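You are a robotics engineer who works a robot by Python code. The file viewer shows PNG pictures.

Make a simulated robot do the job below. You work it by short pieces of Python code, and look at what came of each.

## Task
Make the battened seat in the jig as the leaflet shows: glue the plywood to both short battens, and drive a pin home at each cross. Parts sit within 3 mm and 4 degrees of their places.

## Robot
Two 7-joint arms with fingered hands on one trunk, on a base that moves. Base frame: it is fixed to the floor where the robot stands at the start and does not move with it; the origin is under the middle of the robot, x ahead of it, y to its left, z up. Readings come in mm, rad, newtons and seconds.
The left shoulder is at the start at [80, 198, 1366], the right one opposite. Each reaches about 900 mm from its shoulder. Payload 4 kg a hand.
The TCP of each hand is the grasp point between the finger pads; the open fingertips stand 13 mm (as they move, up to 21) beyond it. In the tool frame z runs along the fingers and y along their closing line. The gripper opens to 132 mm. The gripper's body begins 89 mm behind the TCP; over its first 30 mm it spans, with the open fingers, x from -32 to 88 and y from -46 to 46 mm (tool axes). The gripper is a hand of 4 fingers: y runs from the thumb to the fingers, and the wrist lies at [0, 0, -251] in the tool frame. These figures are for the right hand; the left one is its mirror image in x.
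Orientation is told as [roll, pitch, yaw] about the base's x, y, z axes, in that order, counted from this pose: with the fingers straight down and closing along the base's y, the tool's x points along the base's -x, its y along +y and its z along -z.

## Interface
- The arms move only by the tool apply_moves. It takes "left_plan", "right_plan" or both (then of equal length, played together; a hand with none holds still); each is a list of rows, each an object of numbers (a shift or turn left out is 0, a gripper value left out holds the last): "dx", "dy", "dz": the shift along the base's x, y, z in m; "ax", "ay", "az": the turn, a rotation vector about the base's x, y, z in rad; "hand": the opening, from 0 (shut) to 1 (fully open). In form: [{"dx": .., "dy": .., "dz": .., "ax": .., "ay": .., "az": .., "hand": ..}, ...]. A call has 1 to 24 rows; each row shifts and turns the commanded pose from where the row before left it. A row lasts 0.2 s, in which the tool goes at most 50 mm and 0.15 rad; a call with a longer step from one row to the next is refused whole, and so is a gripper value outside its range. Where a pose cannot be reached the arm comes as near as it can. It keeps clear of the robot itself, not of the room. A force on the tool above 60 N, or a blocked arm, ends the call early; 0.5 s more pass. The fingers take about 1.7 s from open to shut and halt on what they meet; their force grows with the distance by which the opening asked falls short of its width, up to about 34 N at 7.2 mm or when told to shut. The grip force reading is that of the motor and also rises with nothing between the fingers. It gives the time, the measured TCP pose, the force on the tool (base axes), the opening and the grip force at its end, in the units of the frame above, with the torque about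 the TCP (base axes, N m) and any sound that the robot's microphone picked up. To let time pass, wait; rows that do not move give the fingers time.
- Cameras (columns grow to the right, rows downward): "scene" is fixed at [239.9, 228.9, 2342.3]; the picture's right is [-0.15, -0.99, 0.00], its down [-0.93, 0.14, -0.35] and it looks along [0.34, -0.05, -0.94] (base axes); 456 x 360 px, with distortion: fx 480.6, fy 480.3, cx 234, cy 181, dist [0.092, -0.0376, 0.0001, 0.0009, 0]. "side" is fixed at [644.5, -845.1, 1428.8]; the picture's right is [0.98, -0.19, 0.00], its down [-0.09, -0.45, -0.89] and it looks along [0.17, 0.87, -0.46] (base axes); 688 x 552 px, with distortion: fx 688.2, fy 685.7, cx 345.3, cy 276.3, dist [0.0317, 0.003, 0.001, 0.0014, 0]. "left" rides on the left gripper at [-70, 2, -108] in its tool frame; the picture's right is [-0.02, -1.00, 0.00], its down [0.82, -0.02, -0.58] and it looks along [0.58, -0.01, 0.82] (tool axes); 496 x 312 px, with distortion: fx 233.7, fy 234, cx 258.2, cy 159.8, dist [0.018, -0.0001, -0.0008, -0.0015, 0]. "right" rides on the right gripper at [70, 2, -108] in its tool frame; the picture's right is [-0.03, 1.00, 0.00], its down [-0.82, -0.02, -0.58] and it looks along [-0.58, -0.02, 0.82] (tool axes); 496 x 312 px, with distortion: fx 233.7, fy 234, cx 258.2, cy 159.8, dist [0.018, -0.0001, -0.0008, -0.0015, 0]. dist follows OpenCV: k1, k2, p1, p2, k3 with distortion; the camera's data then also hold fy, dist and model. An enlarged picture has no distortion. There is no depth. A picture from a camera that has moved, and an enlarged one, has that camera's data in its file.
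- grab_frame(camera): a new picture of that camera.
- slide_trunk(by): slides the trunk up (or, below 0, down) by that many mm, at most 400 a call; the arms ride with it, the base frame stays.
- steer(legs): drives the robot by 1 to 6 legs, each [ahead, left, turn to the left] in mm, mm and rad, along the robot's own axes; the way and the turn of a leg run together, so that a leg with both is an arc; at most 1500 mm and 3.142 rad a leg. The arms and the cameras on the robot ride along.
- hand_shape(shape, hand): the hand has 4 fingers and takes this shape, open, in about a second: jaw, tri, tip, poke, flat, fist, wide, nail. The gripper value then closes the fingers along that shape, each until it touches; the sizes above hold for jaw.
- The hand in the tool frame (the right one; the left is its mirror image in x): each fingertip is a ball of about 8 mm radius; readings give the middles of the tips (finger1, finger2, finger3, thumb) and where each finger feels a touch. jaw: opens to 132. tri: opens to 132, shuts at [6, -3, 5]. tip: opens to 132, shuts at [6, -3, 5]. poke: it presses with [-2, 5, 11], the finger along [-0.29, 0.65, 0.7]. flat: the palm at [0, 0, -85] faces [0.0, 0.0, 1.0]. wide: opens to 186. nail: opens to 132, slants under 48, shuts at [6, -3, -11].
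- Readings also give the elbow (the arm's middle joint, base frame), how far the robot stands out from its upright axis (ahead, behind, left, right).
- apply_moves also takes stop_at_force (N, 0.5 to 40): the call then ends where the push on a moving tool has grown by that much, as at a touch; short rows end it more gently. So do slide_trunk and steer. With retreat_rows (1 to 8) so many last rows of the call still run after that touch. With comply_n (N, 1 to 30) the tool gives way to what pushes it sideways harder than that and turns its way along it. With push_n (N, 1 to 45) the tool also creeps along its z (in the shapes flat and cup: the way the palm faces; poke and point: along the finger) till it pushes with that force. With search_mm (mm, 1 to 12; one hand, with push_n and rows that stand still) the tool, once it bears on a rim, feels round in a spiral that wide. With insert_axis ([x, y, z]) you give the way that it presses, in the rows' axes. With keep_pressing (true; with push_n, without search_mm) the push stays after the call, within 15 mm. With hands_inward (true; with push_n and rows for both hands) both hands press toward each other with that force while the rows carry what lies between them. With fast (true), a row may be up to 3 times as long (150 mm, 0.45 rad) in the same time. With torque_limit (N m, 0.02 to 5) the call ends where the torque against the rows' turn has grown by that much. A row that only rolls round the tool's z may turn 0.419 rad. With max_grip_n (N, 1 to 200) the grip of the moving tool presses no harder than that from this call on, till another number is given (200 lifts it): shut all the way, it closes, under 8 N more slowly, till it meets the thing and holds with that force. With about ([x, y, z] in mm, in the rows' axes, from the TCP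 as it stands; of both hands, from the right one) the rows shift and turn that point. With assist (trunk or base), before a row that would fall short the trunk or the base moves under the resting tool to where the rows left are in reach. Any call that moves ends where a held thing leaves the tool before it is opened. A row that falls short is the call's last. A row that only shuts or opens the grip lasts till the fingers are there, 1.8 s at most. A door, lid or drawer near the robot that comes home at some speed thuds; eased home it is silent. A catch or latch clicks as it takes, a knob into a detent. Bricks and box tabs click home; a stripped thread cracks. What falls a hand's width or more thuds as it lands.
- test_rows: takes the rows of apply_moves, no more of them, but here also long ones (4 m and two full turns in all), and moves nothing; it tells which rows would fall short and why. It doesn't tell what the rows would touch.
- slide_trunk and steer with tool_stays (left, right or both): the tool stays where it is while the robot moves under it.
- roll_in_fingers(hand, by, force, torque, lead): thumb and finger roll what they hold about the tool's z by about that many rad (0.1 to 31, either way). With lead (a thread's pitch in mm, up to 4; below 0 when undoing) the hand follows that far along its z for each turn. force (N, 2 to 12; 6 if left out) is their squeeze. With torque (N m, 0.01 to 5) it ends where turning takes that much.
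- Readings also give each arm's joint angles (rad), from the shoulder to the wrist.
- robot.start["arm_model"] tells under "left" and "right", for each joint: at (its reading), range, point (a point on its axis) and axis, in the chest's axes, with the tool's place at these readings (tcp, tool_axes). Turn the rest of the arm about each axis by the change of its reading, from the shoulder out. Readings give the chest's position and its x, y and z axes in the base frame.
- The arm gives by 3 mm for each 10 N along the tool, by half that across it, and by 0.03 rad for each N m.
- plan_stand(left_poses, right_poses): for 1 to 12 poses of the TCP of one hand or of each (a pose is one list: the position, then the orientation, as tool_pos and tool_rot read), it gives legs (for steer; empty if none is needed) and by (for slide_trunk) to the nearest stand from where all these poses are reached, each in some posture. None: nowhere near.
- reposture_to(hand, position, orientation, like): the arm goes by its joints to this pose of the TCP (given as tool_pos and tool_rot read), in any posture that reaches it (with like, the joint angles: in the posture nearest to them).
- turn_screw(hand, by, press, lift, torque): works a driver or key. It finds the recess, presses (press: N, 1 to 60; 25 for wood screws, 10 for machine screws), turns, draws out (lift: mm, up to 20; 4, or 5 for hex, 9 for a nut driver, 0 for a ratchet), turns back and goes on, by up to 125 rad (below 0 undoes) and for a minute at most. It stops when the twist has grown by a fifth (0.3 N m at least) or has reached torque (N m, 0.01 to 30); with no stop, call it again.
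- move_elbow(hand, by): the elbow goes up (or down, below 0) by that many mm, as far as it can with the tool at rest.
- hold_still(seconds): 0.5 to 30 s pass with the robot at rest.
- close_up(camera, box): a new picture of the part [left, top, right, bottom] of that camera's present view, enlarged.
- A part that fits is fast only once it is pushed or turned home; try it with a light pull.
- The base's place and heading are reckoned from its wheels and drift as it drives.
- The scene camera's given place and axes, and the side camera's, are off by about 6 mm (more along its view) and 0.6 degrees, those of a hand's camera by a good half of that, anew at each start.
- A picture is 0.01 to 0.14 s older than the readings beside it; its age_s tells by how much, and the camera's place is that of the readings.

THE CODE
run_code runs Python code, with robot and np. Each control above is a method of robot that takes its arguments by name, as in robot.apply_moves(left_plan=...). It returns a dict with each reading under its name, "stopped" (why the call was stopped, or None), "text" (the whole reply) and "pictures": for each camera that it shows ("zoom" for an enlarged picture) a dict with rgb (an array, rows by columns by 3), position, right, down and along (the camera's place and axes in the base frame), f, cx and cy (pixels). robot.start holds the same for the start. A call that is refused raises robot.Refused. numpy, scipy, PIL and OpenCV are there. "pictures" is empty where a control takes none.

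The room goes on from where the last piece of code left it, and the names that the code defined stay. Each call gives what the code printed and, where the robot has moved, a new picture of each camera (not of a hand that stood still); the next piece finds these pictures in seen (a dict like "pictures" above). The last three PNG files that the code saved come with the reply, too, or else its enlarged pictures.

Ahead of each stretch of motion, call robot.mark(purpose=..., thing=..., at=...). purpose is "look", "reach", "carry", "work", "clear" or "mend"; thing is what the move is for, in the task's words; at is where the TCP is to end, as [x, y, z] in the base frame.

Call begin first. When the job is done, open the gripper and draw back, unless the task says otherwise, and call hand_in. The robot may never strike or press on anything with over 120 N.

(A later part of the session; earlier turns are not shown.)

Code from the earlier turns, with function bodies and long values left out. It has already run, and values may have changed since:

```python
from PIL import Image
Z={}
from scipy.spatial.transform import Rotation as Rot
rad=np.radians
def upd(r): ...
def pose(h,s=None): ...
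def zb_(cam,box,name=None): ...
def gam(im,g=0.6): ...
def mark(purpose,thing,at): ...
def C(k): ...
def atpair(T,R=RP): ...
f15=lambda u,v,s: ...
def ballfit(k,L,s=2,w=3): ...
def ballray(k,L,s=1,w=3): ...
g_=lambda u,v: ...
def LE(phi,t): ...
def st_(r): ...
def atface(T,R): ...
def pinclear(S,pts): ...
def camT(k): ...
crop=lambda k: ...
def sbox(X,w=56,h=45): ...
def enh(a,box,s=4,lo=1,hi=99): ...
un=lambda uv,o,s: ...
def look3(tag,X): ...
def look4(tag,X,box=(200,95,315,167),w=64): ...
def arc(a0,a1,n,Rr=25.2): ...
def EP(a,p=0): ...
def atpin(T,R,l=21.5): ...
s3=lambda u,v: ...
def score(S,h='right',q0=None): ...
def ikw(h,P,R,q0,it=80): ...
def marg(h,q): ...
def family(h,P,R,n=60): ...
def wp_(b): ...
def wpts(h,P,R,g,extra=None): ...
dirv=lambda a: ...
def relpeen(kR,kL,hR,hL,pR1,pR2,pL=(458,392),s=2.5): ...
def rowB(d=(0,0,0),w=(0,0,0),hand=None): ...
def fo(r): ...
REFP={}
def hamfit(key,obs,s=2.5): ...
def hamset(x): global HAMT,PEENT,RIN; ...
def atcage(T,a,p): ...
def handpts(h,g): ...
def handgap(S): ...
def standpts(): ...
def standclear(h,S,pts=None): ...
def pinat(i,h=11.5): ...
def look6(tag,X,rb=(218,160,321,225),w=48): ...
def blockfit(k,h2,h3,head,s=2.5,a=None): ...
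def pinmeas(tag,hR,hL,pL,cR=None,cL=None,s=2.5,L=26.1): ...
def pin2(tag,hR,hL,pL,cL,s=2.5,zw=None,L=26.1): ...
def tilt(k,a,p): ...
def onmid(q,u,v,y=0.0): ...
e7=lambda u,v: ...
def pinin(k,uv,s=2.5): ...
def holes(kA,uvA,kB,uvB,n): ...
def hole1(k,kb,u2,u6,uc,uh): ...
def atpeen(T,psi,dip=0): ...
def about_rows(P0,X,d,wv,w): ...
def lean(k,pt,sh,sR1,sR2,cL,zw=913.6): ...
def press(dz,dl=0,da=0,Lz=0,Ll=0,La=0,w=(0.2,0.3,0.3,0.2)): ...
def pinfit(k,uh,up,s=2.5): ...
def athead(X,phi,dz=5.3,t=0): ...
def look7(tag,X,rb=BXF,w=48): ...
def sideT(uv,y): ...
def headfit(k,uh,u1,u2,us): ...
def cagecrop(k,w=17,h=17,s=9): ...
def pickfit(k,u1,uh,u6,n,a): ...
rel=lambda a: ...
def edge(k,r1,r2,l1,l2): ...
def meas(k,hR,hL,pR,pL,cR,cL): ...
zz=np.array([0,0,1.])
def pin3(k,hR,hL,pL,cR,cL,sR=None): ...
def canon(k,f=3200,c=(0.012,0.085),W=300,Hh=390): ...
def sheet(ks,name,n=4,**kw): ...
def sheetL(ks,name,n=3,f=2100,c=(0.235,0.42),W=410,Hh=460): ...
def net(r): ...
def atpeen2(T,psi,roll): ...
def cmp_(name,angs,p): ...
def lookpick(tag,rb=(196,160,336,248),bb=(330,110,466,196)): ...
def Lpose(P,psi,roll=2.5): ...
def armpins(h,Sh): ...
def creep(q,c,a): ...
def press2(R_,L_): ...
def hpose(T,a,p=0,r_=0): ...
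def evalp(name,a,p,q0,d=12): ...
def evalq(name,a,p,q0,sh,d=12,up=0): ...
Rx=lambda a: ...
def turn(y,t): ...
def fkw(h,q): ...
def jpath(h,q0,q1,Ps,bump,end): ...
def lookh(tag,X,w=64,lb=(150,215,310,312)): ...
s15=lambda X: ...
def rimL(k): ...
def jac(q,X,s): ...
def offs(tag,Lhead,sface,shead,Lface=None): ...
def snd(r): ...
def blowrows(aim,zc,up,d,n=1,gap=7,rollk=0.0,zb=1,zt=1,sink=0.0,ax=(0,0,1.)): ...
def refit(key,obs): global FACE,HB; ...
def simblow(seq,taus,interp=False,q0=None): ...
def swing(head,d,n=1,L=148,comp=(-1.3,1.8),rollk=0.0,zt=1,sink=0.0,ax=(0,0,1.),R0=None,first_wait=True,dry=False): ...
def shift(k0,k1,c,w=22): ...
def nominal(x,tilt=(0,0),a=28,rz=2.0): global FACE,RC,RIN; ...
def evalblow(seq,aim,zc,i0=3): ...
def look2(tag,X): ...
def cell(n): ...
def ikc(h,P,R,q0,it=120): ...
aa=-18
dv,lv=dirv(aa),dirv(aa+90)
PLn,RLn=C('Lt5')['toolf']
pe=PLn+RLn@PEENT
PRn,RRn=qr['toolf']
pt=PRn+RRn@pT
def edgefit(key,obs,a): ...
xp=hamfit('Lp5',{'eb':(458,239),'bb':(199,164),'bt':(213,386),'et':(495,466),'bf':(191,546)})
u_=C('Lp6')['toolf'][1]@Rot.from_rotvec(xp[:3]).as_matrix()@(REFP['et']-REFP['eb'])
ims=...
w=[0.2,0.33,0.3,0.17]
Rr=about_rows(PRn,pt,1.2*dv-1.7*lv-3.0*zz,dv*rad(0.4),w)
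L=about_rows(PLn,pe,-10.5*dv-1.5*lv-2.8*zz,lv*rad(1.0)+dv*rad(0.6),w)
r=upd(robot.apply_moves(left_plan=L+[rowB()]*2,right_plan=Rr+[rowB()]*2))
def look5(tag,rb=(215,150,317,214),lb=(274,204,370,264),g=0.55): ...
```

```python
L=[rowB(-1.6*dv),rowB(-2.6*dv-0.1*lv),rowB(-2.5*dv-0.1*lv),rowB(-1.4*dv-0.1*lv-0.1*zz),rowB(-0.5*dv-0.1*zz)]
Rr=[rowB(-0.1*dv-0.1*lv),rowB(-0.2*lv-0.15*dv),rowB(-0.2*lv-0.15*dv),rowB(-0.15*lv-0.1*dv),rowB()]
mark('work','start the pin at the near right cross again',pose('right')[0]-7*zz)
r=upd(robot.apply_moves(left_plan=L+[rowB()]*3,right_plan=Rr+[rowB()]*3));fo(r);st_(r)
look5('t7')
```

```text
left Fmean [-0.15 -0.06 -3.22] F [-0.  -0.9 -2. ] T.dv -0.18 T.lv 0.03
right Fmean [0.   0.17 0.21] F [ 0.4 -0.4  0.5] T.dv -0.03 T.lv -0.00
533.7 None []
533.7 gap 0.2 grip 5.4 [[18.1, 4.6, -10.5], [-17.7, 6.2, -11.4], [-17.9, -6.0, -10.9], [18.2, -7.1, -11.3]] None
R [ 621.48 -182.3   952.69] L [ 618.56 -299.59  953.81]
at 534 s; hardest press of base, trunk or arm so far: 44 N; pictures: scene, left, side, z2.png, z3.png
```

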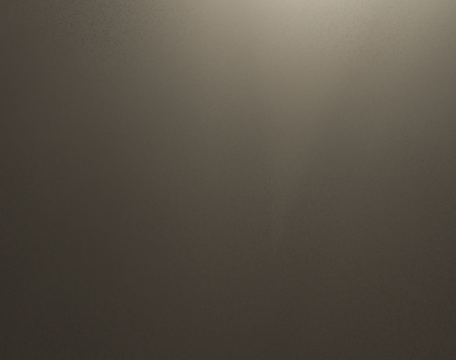

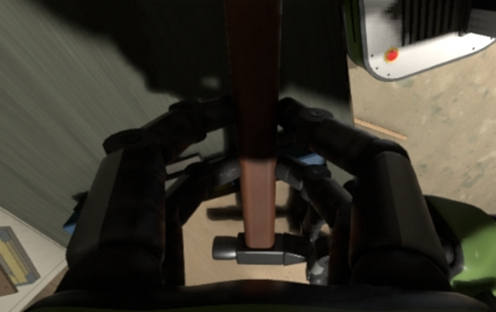

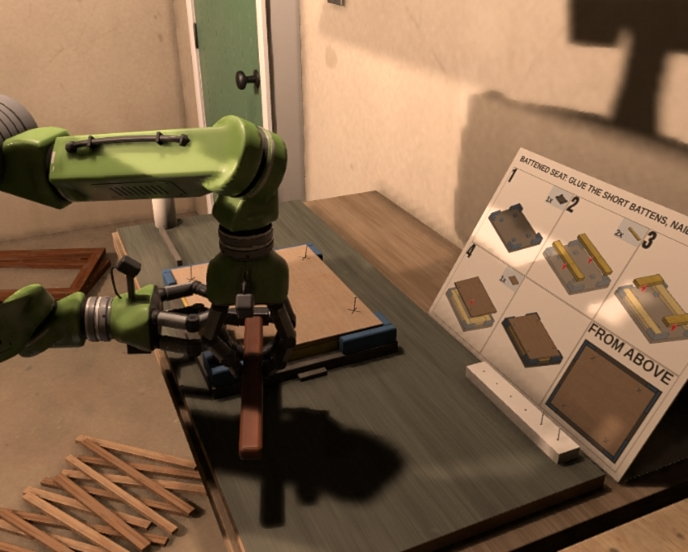

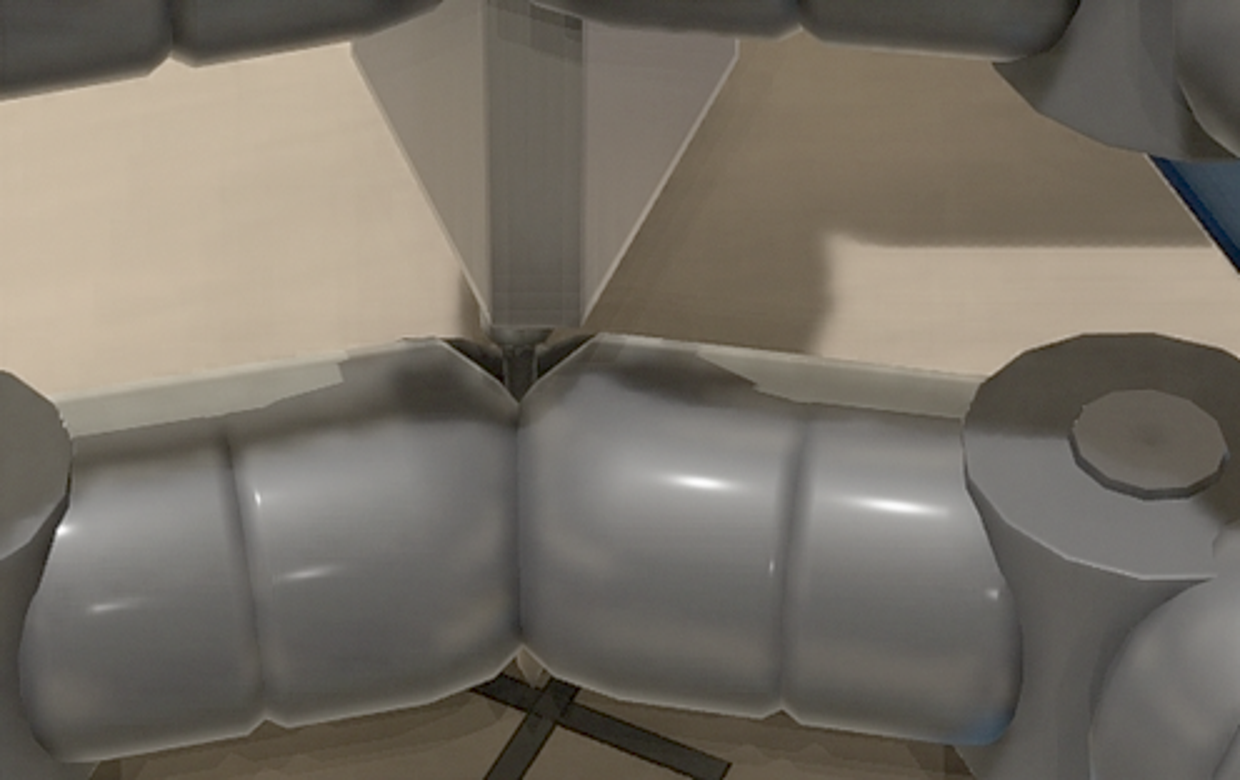

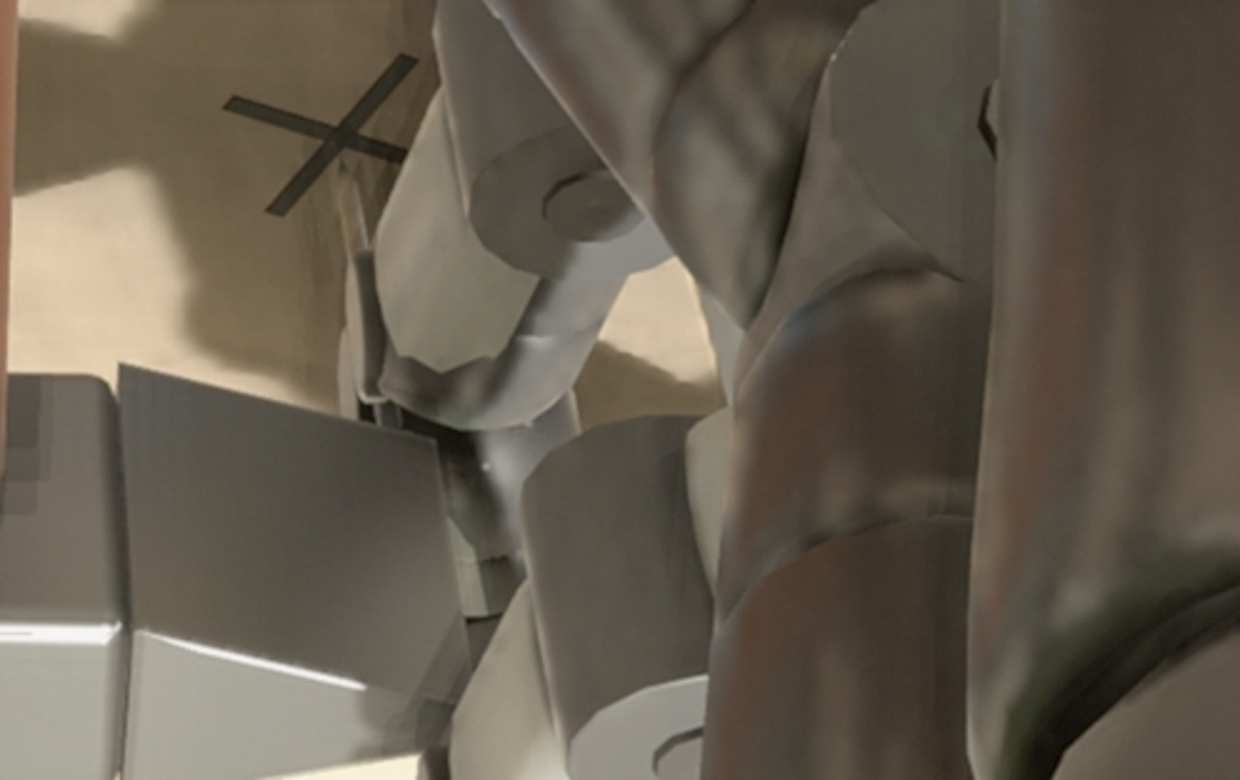

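```python
CUM={'R':np.zeros(3),'L':np.zeros(3)}
r=press2([(0.1,-0.1,-0.4),(0.1,-0.1,-1.0),(0,-0.1,-1.4),(0,-0.3,-1.6),(-0.1,-0.3,-1.6),(-0.2,-0.3,-1.2)],[(0,0.5,-0.6),(0.1,0.2,-1.1),(0.1,0.1,-0.9),(0,0,-0.3),(0,0,0),(0,0,0)])
look5('t8');print(tilt('Rt8',aa,3))
```

```text
left Fmean [-0.11 -0.27 -2.55] F [-0.3 -0.1 -1.3] T.dv -0.16 T.lv 0.09
right Fmean [ 0.77 -0.14  5.97] F [-0.3 -0.5  6.5] T.dv -0.04 T.lv -0.01
535.6 None []
535.6 gap 0.2 grip 5.5 [[18.0, 3.5, -11.7], [-17.7, 6.2, -11.4], [-17.9, -6.0, -10.9], [17.8, -6.0, -12.1]] [None, [-19.5, -0.3, -4.5], None, [15.7, -2.1, -8.2]]
NET on pin: along 0.76 left -0.19 up 6.1  (12.4%, -3.1%)
R [ 620.64 -183.3   946.7 ] L [ 618.24 -298.09  951.52]
[0.39 0.03 0.33]
at 536 s; hardest press of base, trunk or arm so far: 44 N; pictures: scene, right, side, z2.png, z3.png
```

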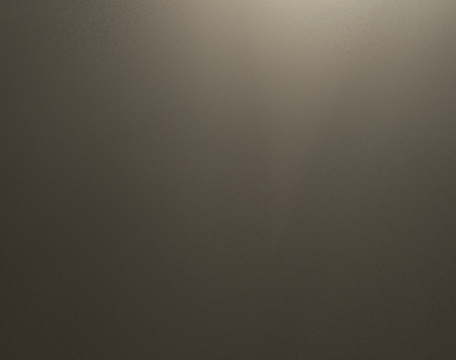

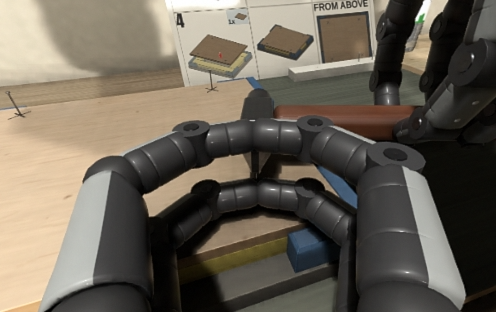

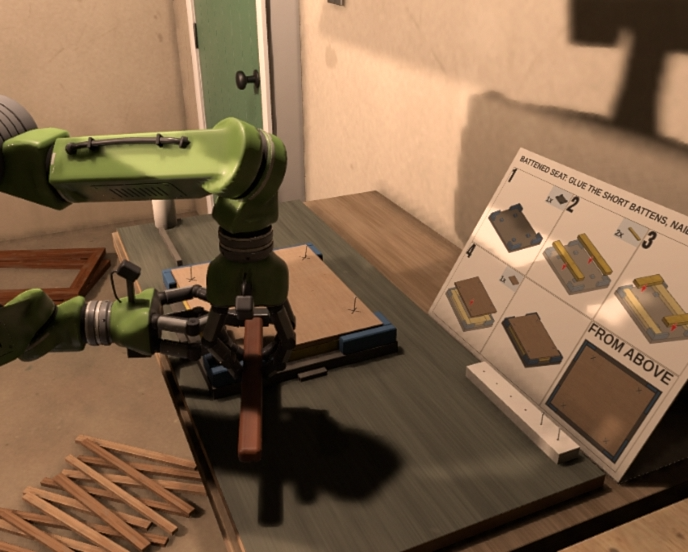

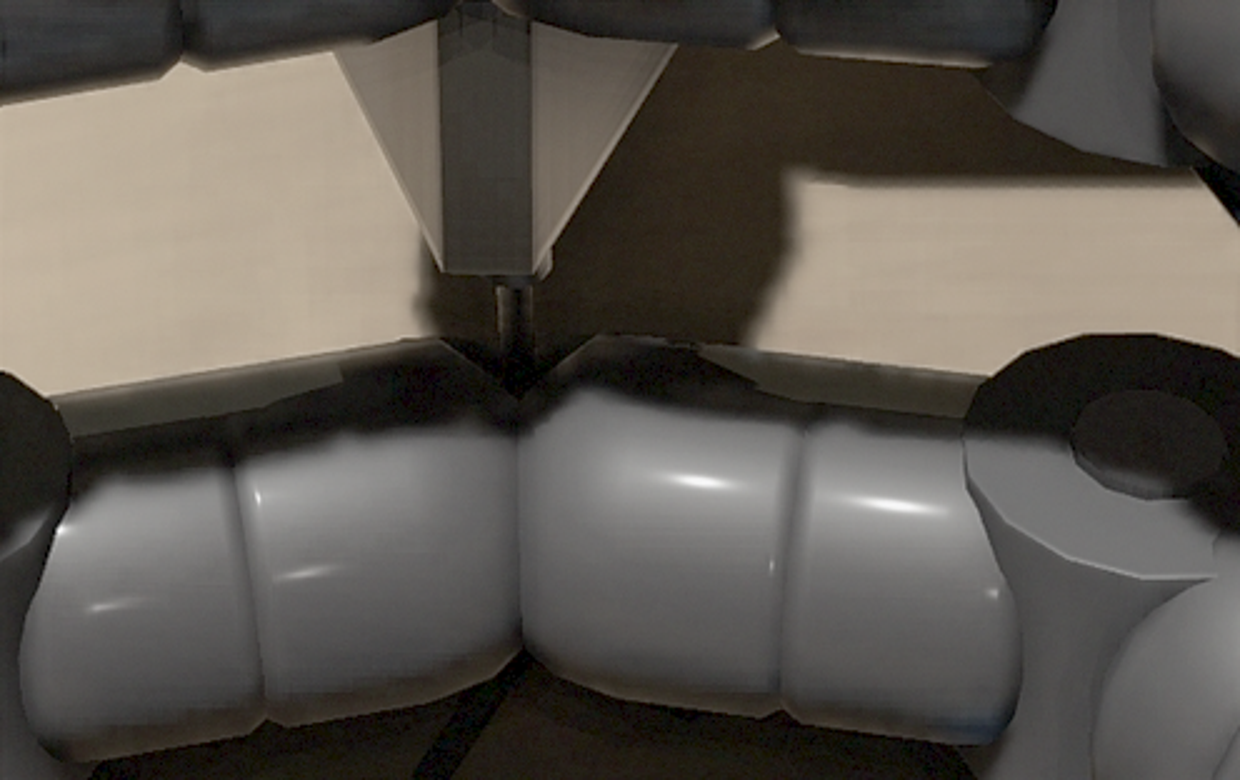

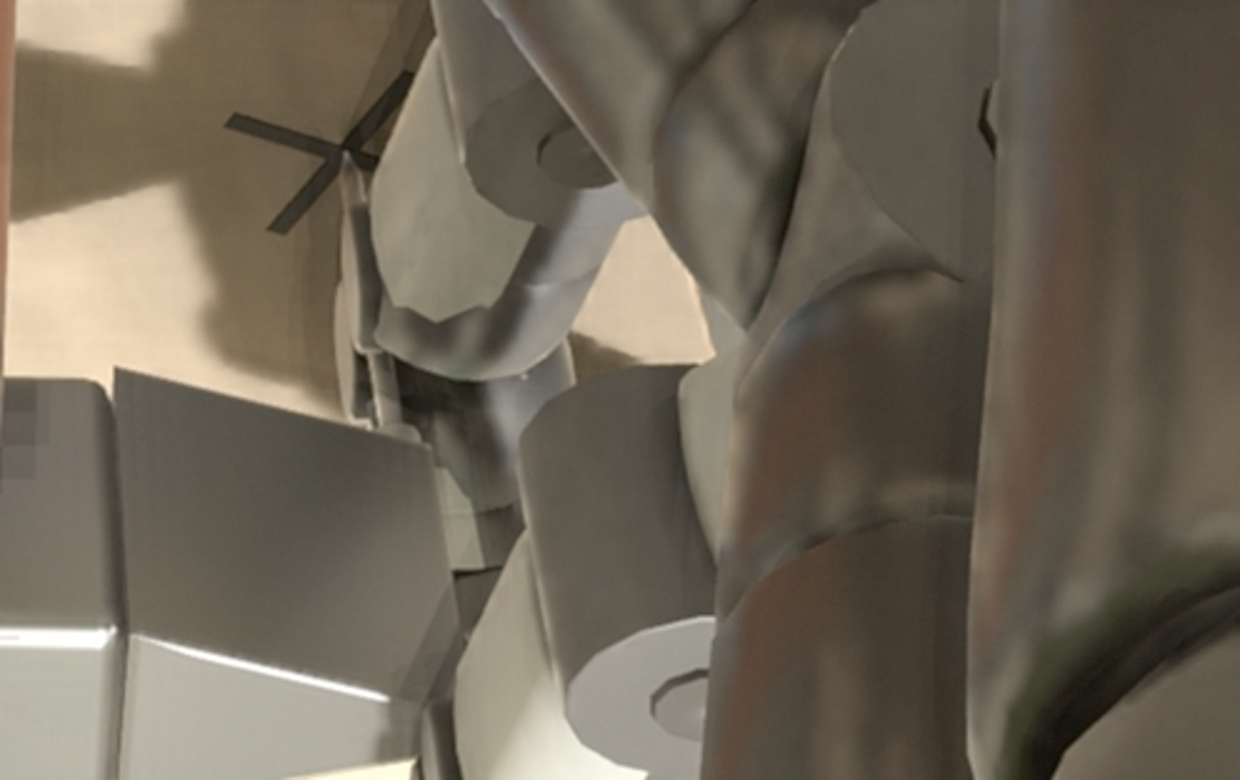

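```python
lean('t8',(346,152),(389,425),(515,290),(516,390),(345,152))
r=press(-5.0,-1.1,-0.3,Lz=-0.3,La=-0.1,Ll=-0.6);net(r)
look5('t9');print(tilt('Rt9',aa,3))
```

```text
t8 lean along 2.7 left -1.5 deg | along if no side lean 2.4 point-cross [-0.08  0.01]
left Fmean [ 1.05  0.99 -2.04] F [ 0.2  0.4 -2.1] T.dv -0.13 T.lv 0.03
right Fmean [-1.   -1.74 15.97] F [ 0.  -1.6 16. ] T.dv 0.02 T.lv 0.07
537.8 None []
537.8 gap 0.2 grip 5.3 [[18.0, 3.5, -11.7], [-17.7, 6.2, -11.4], [-17.9, -6.0, -10.9], [17.8, -6.0, -12.1]] [[16.8, 0.7, -7.6], [-17.0, 0.1, -3.9], [-17.0, 0.1, -4.2], [15.5, -1.6, -6.2]]
NET on pin: along 0.28 left -0.70 up 16.6  (1.7%, -4.2%)
R [ 621.97 -183.77  946.82] L [ 618.22 -299.82  950.6 ]
[ 0.75 -0.03  0.31]
at 538 s; hardest press of base, trunk or arm so far: 44 N; pictures: scene, right, side, z2.png, z3.png
```

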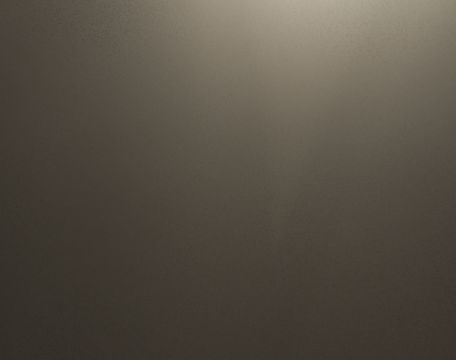

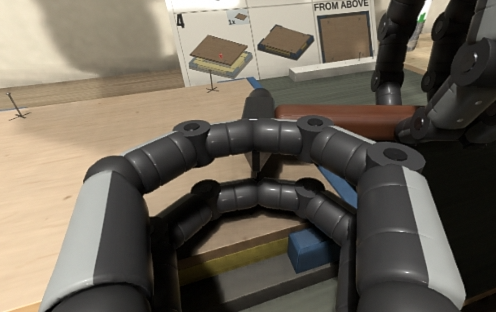

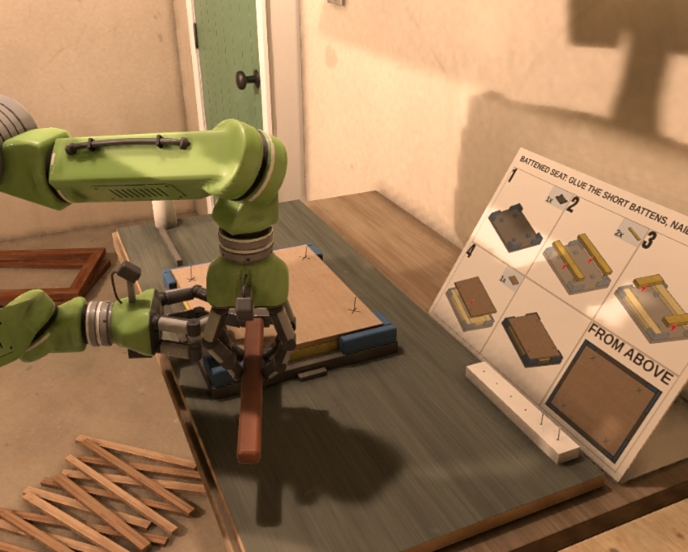

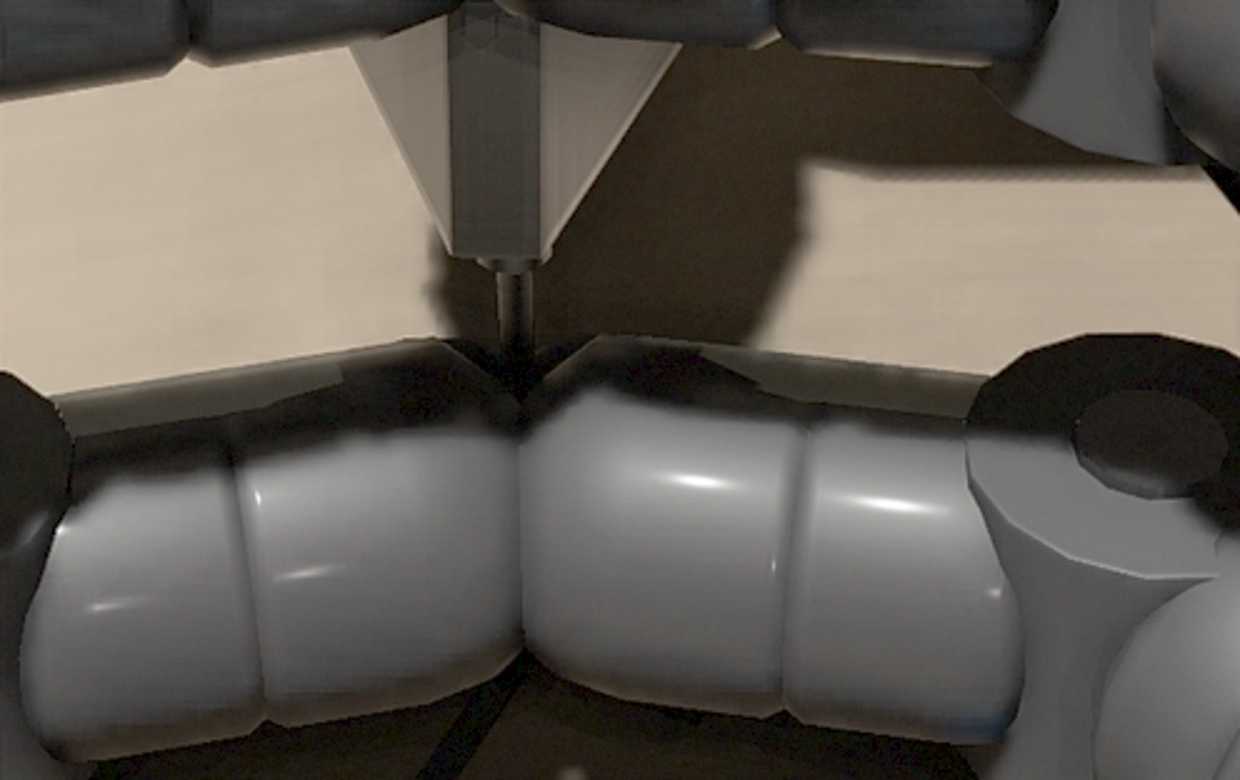

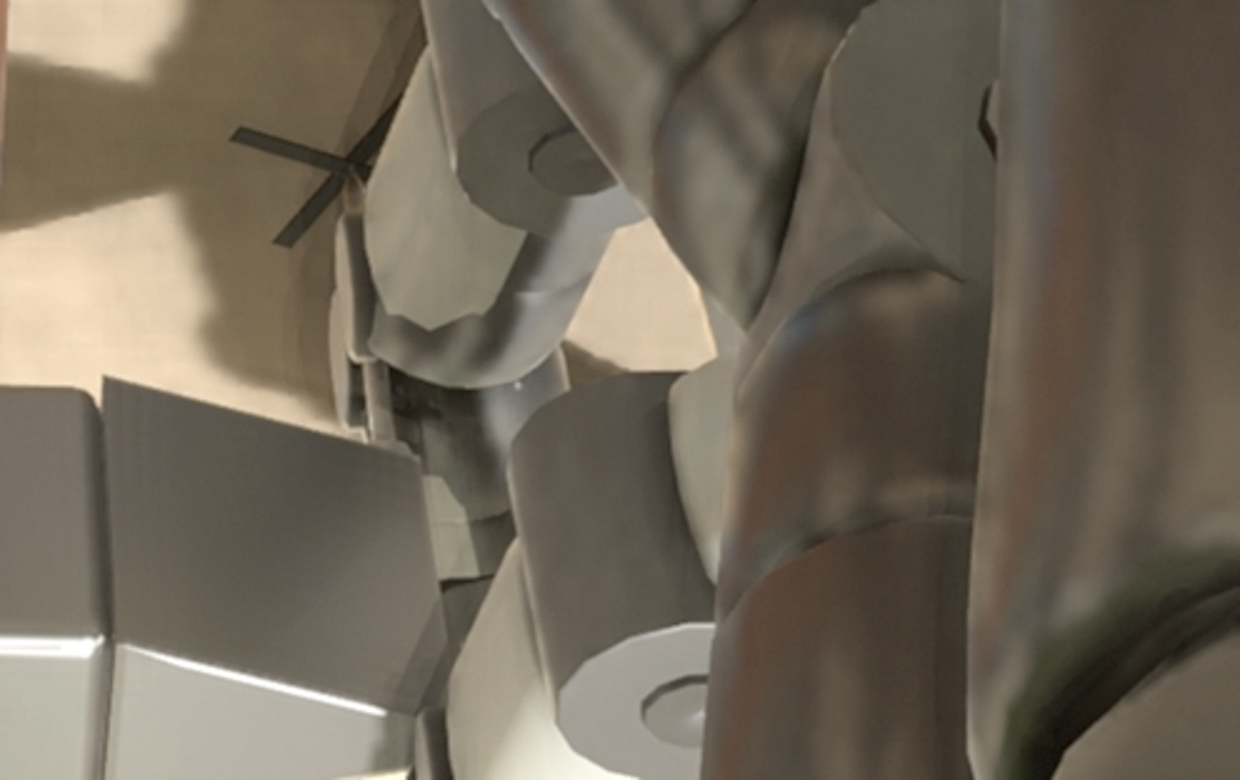

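```python
lean('t9',(348,168),(380,435),(515,280),(516,380),(347,167))
r=press(-2.5,-0.5,-1.2,Lz=-0.2,La=-1.3,Ll=-0.1,w=(0.25,0.3,0.25,0.2));net(r)
look5('u0');print(tilt('Ru0',aa,3))
```

```text
t9 lean along 4.4 left -1.8 deg | along if no side lean 4.1 point-cross [-0.08  0.12]
left Fmean [ 0.97  1.46 -1.5 ] F [ 0.5  1.3 -1.1] T.dv -0.10 T.lv 0.03
right Fmean [ 0.63 -3.36 19.44] F [ 0.4 -3.2 20.7] T.dv 0.03 T.lv 0.10
539.3 None []
539.3 gap 0.2 grip 5.0 [[18.0, 3.5, -11.7], [-17.7, 6.2, -11.4], [-17.9, -6.0, -10.9], [17.8, -6.0, -12.1]] [[14.5, -0.1, -6.6], [-17.4, -0.1, -4.3], [-18.6, 0.1, -3.5], [15.0, -2.3, -5.0]]
NET on pin: along 2.11 left -1.31 up 20.6  (10.2%, -6.4%)
R [ 621.4  -183.7   946.79] L [ 616.71 -298.54  950.39]
[ 0.95 -0.21  0.37]
at 539 s; hardest press of base, trunk or arm so far: 44 N; pictures: scene, right, side, z2.png, z3.png
```

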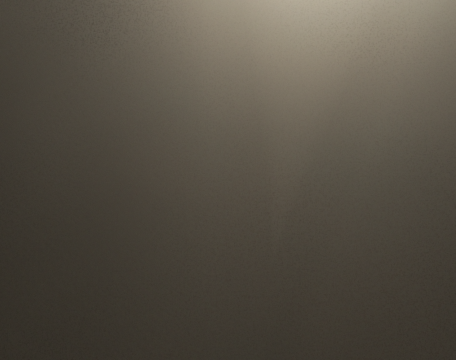

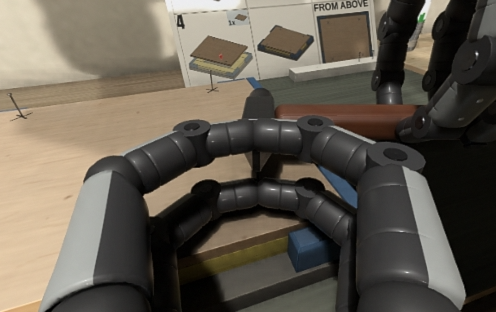

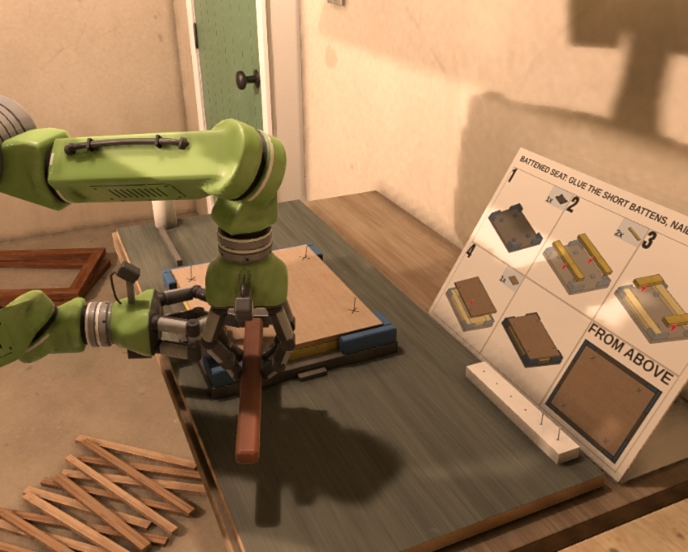

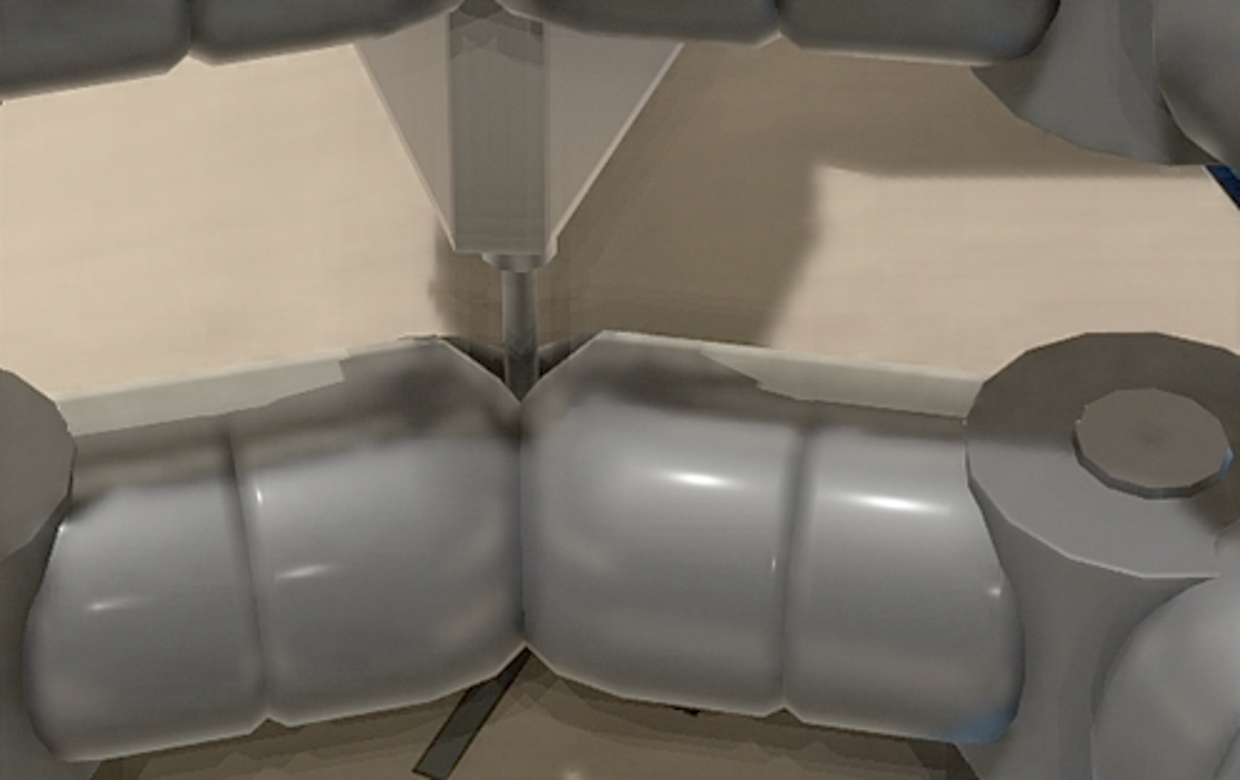

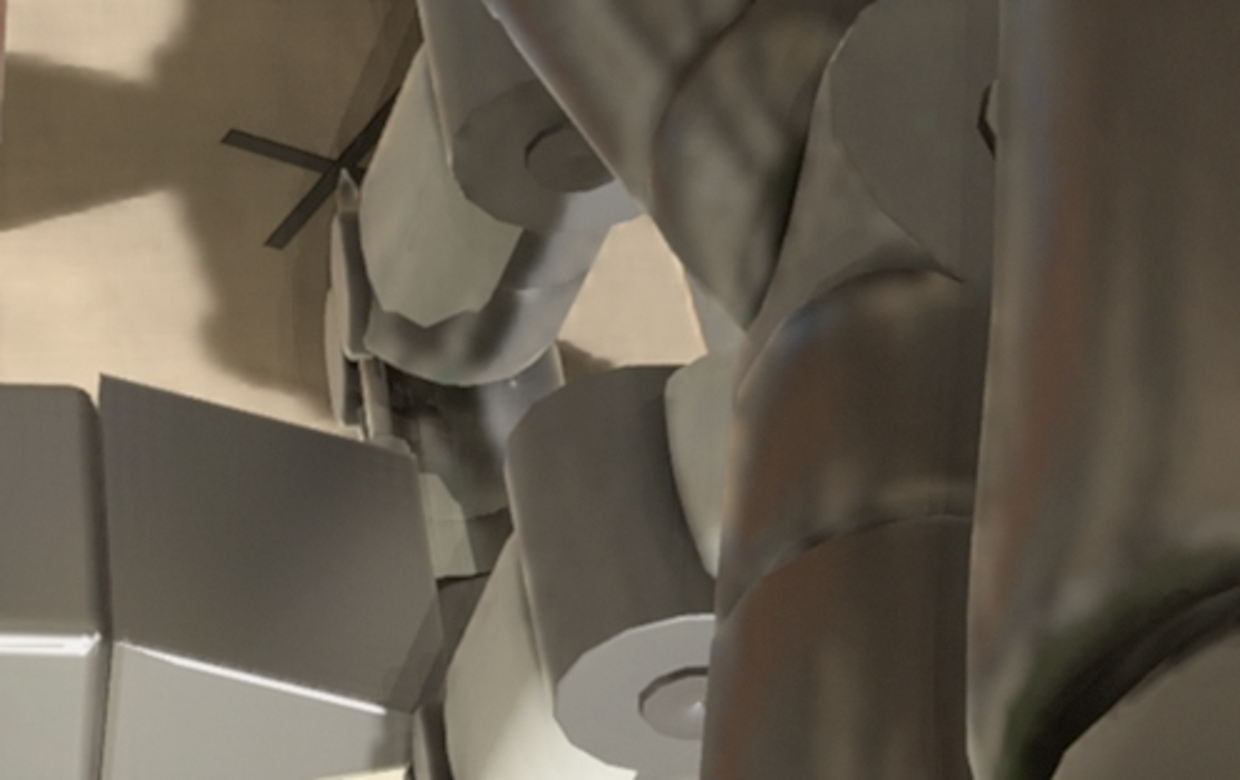

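```python
r=press(-6.0,-1.6,0.0,Lz=-1.0,La=0.0,Ll=-0.2);net(r)
look5('u1');print(tilt('Ru1',aa,3))
```

```text
left Fmean [ 0.96 -0.41 -2.1 ] F [ 0.7 -1.  -1.6] T.dv -0.09 T.lv 0.03
right Fmean [ 1.17 -1.53 27.04] F [ 0.5 -1.2 25.7] T.dv 0.04 T.lv 0.14
541.4 None []
541.4 gap 0.2 grip 5.1 [[18.0, 3.5, -11.7], [-17.7, 6.2, -11.4], [-17.9, -6.0, -10.9], [17.7, -6.2, -11.2]] [[14.3, -0.6, -6.1], [-18.4, 1.0, -4.4], [-19.6, -0.4, -5.4], [14.9, -2.0, -5.5]]
NET on pin: along 2.62 left -1.19 up 27.6  (9.5%, -4.3%)
R [ 620.06 -183.76  944.  ] L [ 617.23 -298.54  949.19]
[ 0.98 -0.39  0.43]
at 541 s; hardest press of base, trunk or arm so far: 44 N; pictures: scene, right, side, z2.png, z3.png
```

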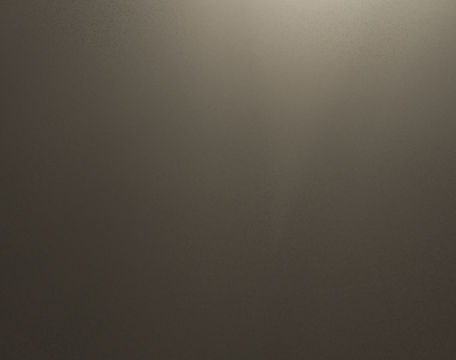

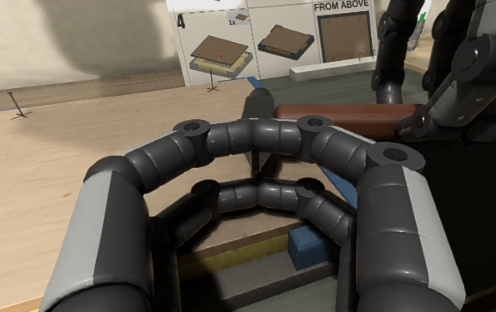

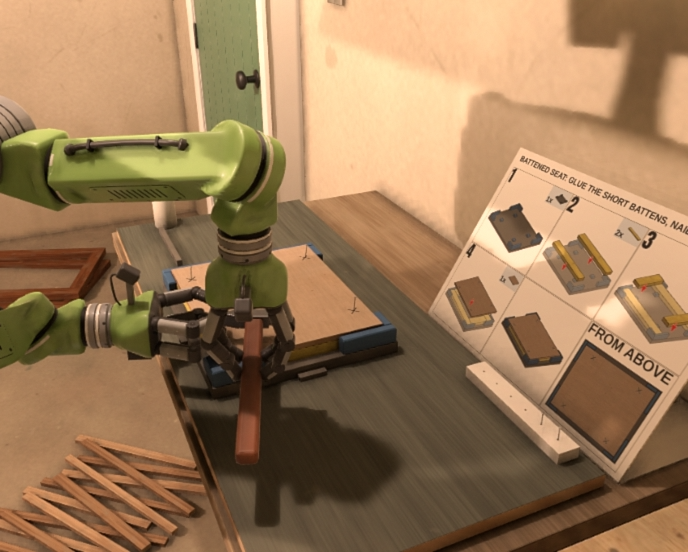

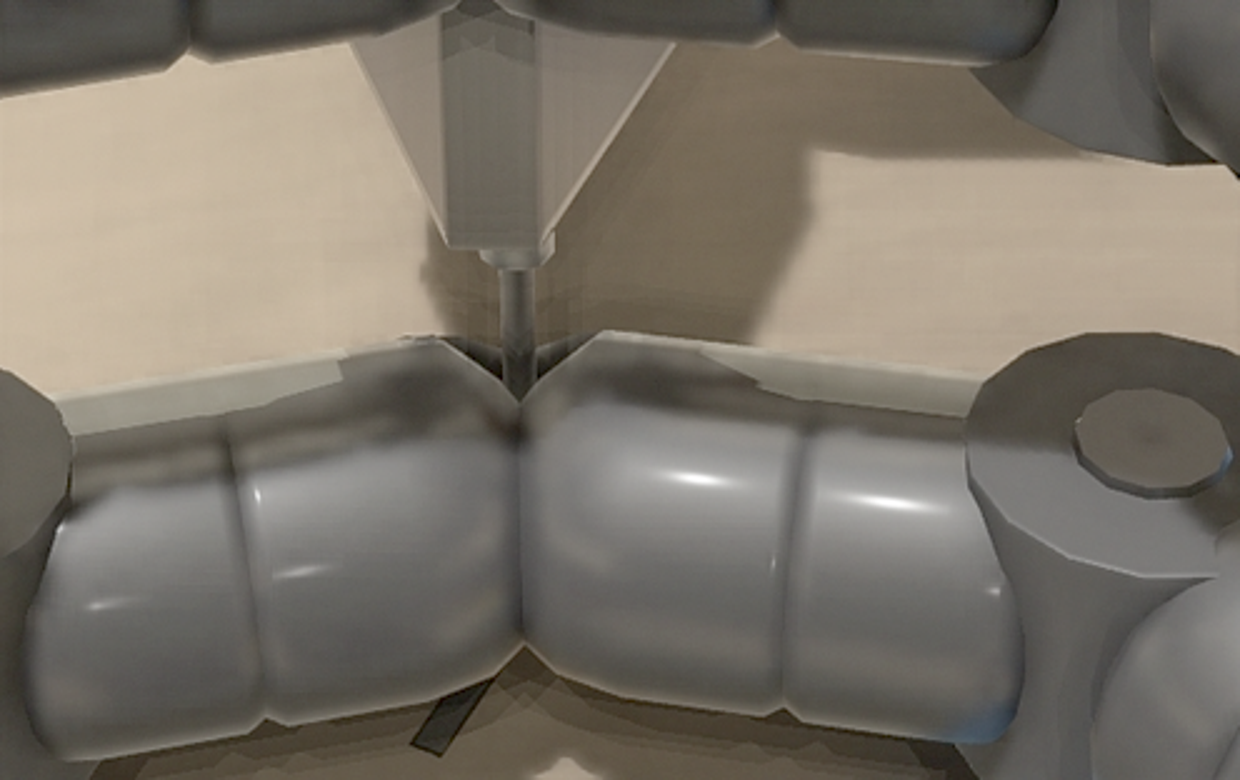

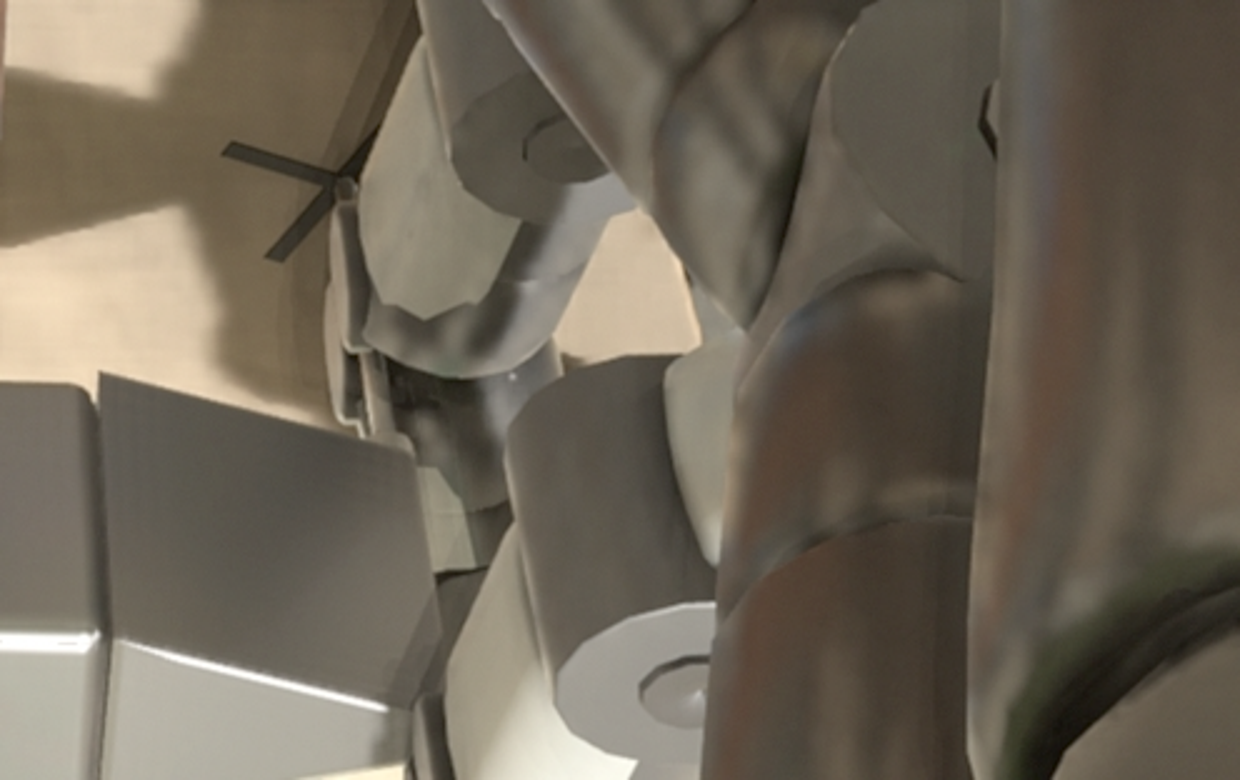

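```python
r=press(-7.0,-1.7,0.1,Lz=-1.0,La=-0.6,Ll=-0.3,w=(0.15,0.25,0.25,0.2,0.15));net(r)
look5('u2');print(tilt('Ru2',aa,3),{h:np.round([v@dv,v@lv,v[2]],1) for h,v in CUM.items()})
```

```text
left Fmean [ 1.85 -0.53 -1.94] F [ 1.9 -0.8 -1.5] T.dv -0.20 T.lv 0.05
right Fmean [-0.5  -2.79 39.22] F [-0.4 -2.3 40. ] T.dv 0.01 T.lv 0.20
543.0 None []
543.0 gap 0.2 grip 5.1 [[18.0, 3.5, -11.7], [-17.7, 6.2, -11.4], [-17.9, -6.0, -10.9], [17.7, -6.2, -11.2]] [[15.2, -1.3, -5.6], [-17.9, -0.3, -4.4], [-17.8, -0.6, -5.1], [15.3, -1.8, -5.5]]
NET on pin: along 2.31 left -2.74 up 39.9  (5.8%, -6.9%)
R [ 620.32 -183.34  943.79] L [ 615.13 -298.72  949.13]
[ 1.29 -0.75  0.42] {'R': array([ -1.5,  -6.1, -27.7]), 'L': array([-1.8, -0.4, -5.4])}
at 543 s; hardest press of base, trunk or arm so far: 44 N; pictures: scene, right, side, z2.png, z3.png
```

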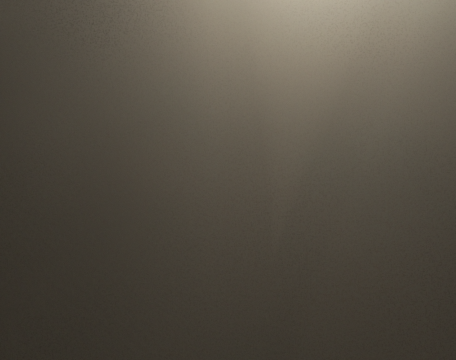

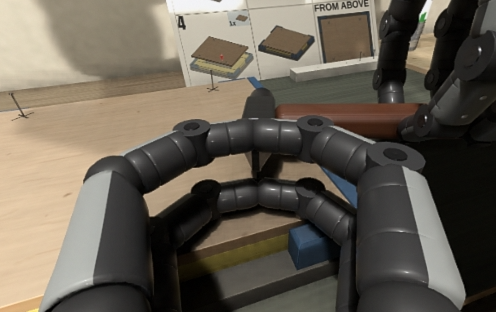

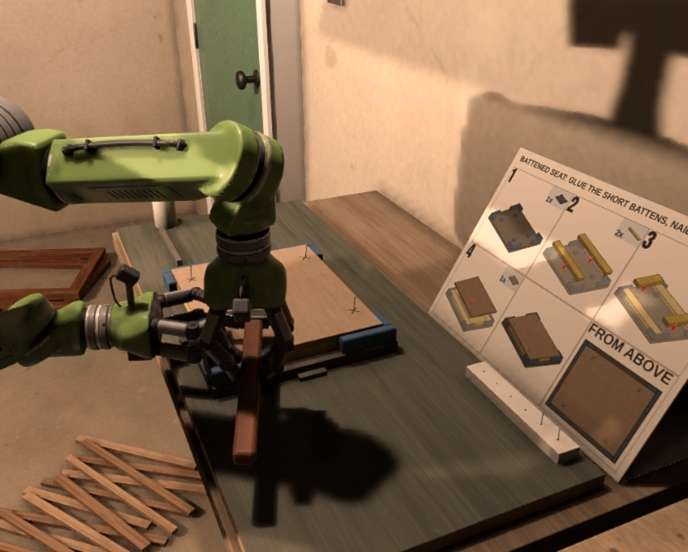

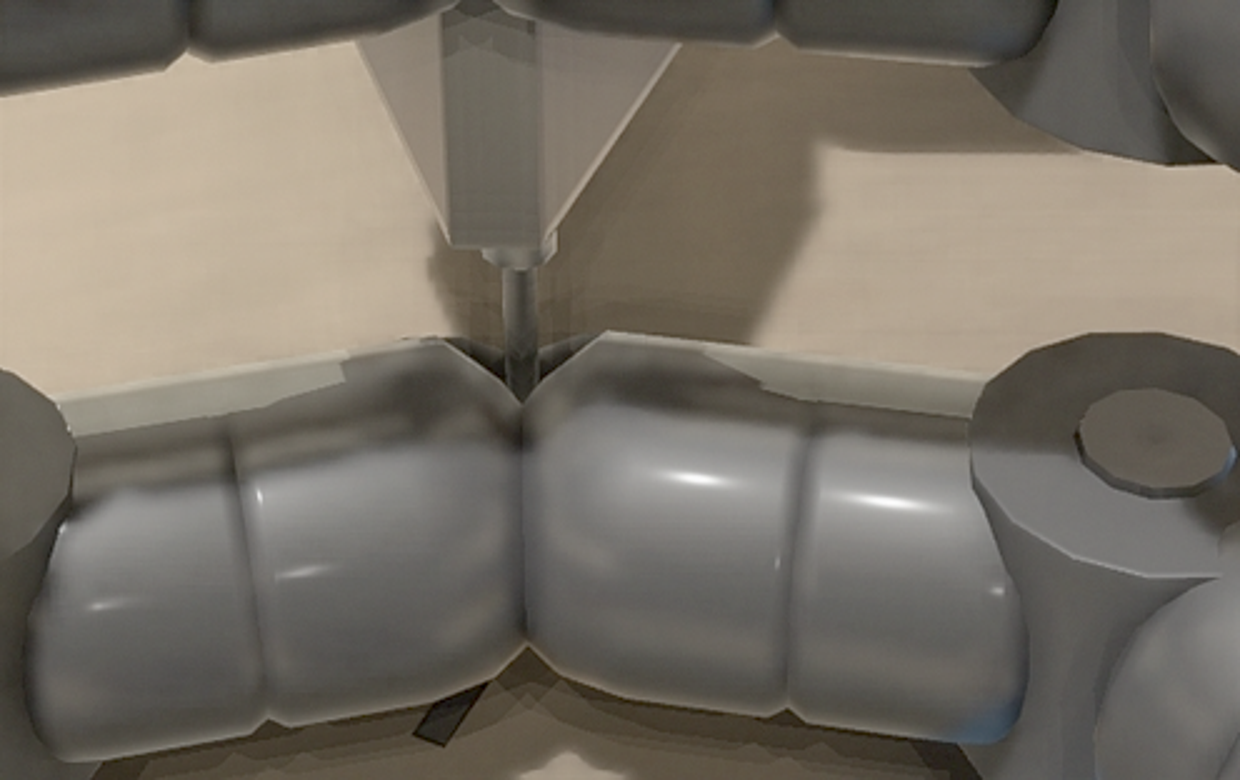

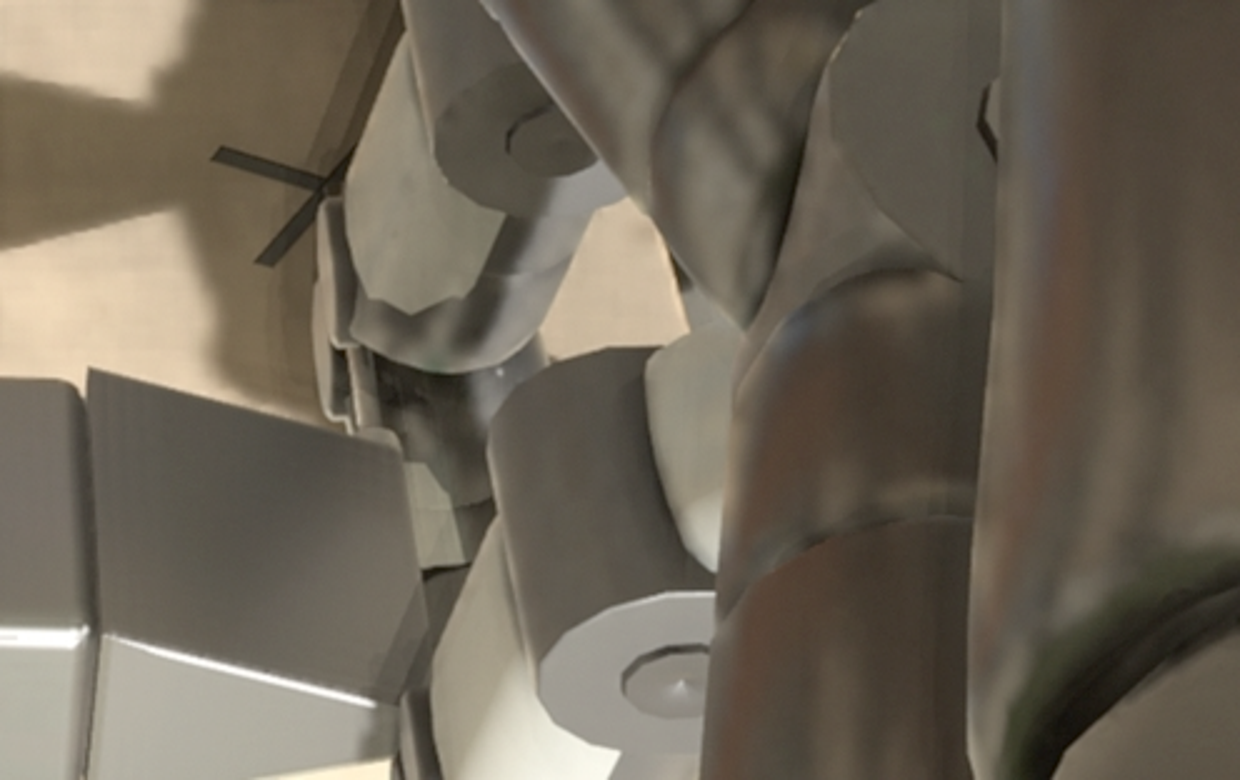

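```python
r=press(-8.0,-2.3,0.0,Lz=-0.9,La=-0.3,Ll=-0.3,w=(0.15,0.22,0.22,0.18,0.13,0.1));net(r)
look5('u3');print(tilt('Ru3',aa,3),{h:np.round([v@dv,v@lv,v[2]],1) for h,v in CUM.items()})
```

```text
left Fmean [ 2.2   0.08 -3.17] F [ 3.5  0.8 -3.5] T.dv -0.21 T.lv -0.05
right Fmean [-0.08 -1.97 51.04] F [ 0.4 -0.7 49.5] T.dv -0.02 T.lv 0.18
545.0 None []
545.0 gap 0.2 grip 4.6 [[18.0, 3.5, -11.7], [-17.7, 6.2, -11.4], [-17.9, -5.3, -11.4], [17.5, -5.9, -11.2]] [[14.6, 0.2, -4.7], [-17.8, -0.1, -4.7], [-19.3, -0.3, -5.5], [14.9, -2.2, -4.8]]
NET on pin: along 2.61 left -1.14 up 50.5  (5.2%, -2.2%)
R [ 619.5  -183.99  941.29] L [ 613.78 -298.84  948.46]
[ 1.48 -1.22  0.45] {'R': array([ -1.5,  -8.4, -35.7]), 'L': array([-2.1, -0.7, -6.3])}
at 545 s; hardest press of base, trunk or arm so far: 44 N; pictures: scene, right, side, z2.png, z3.png
```

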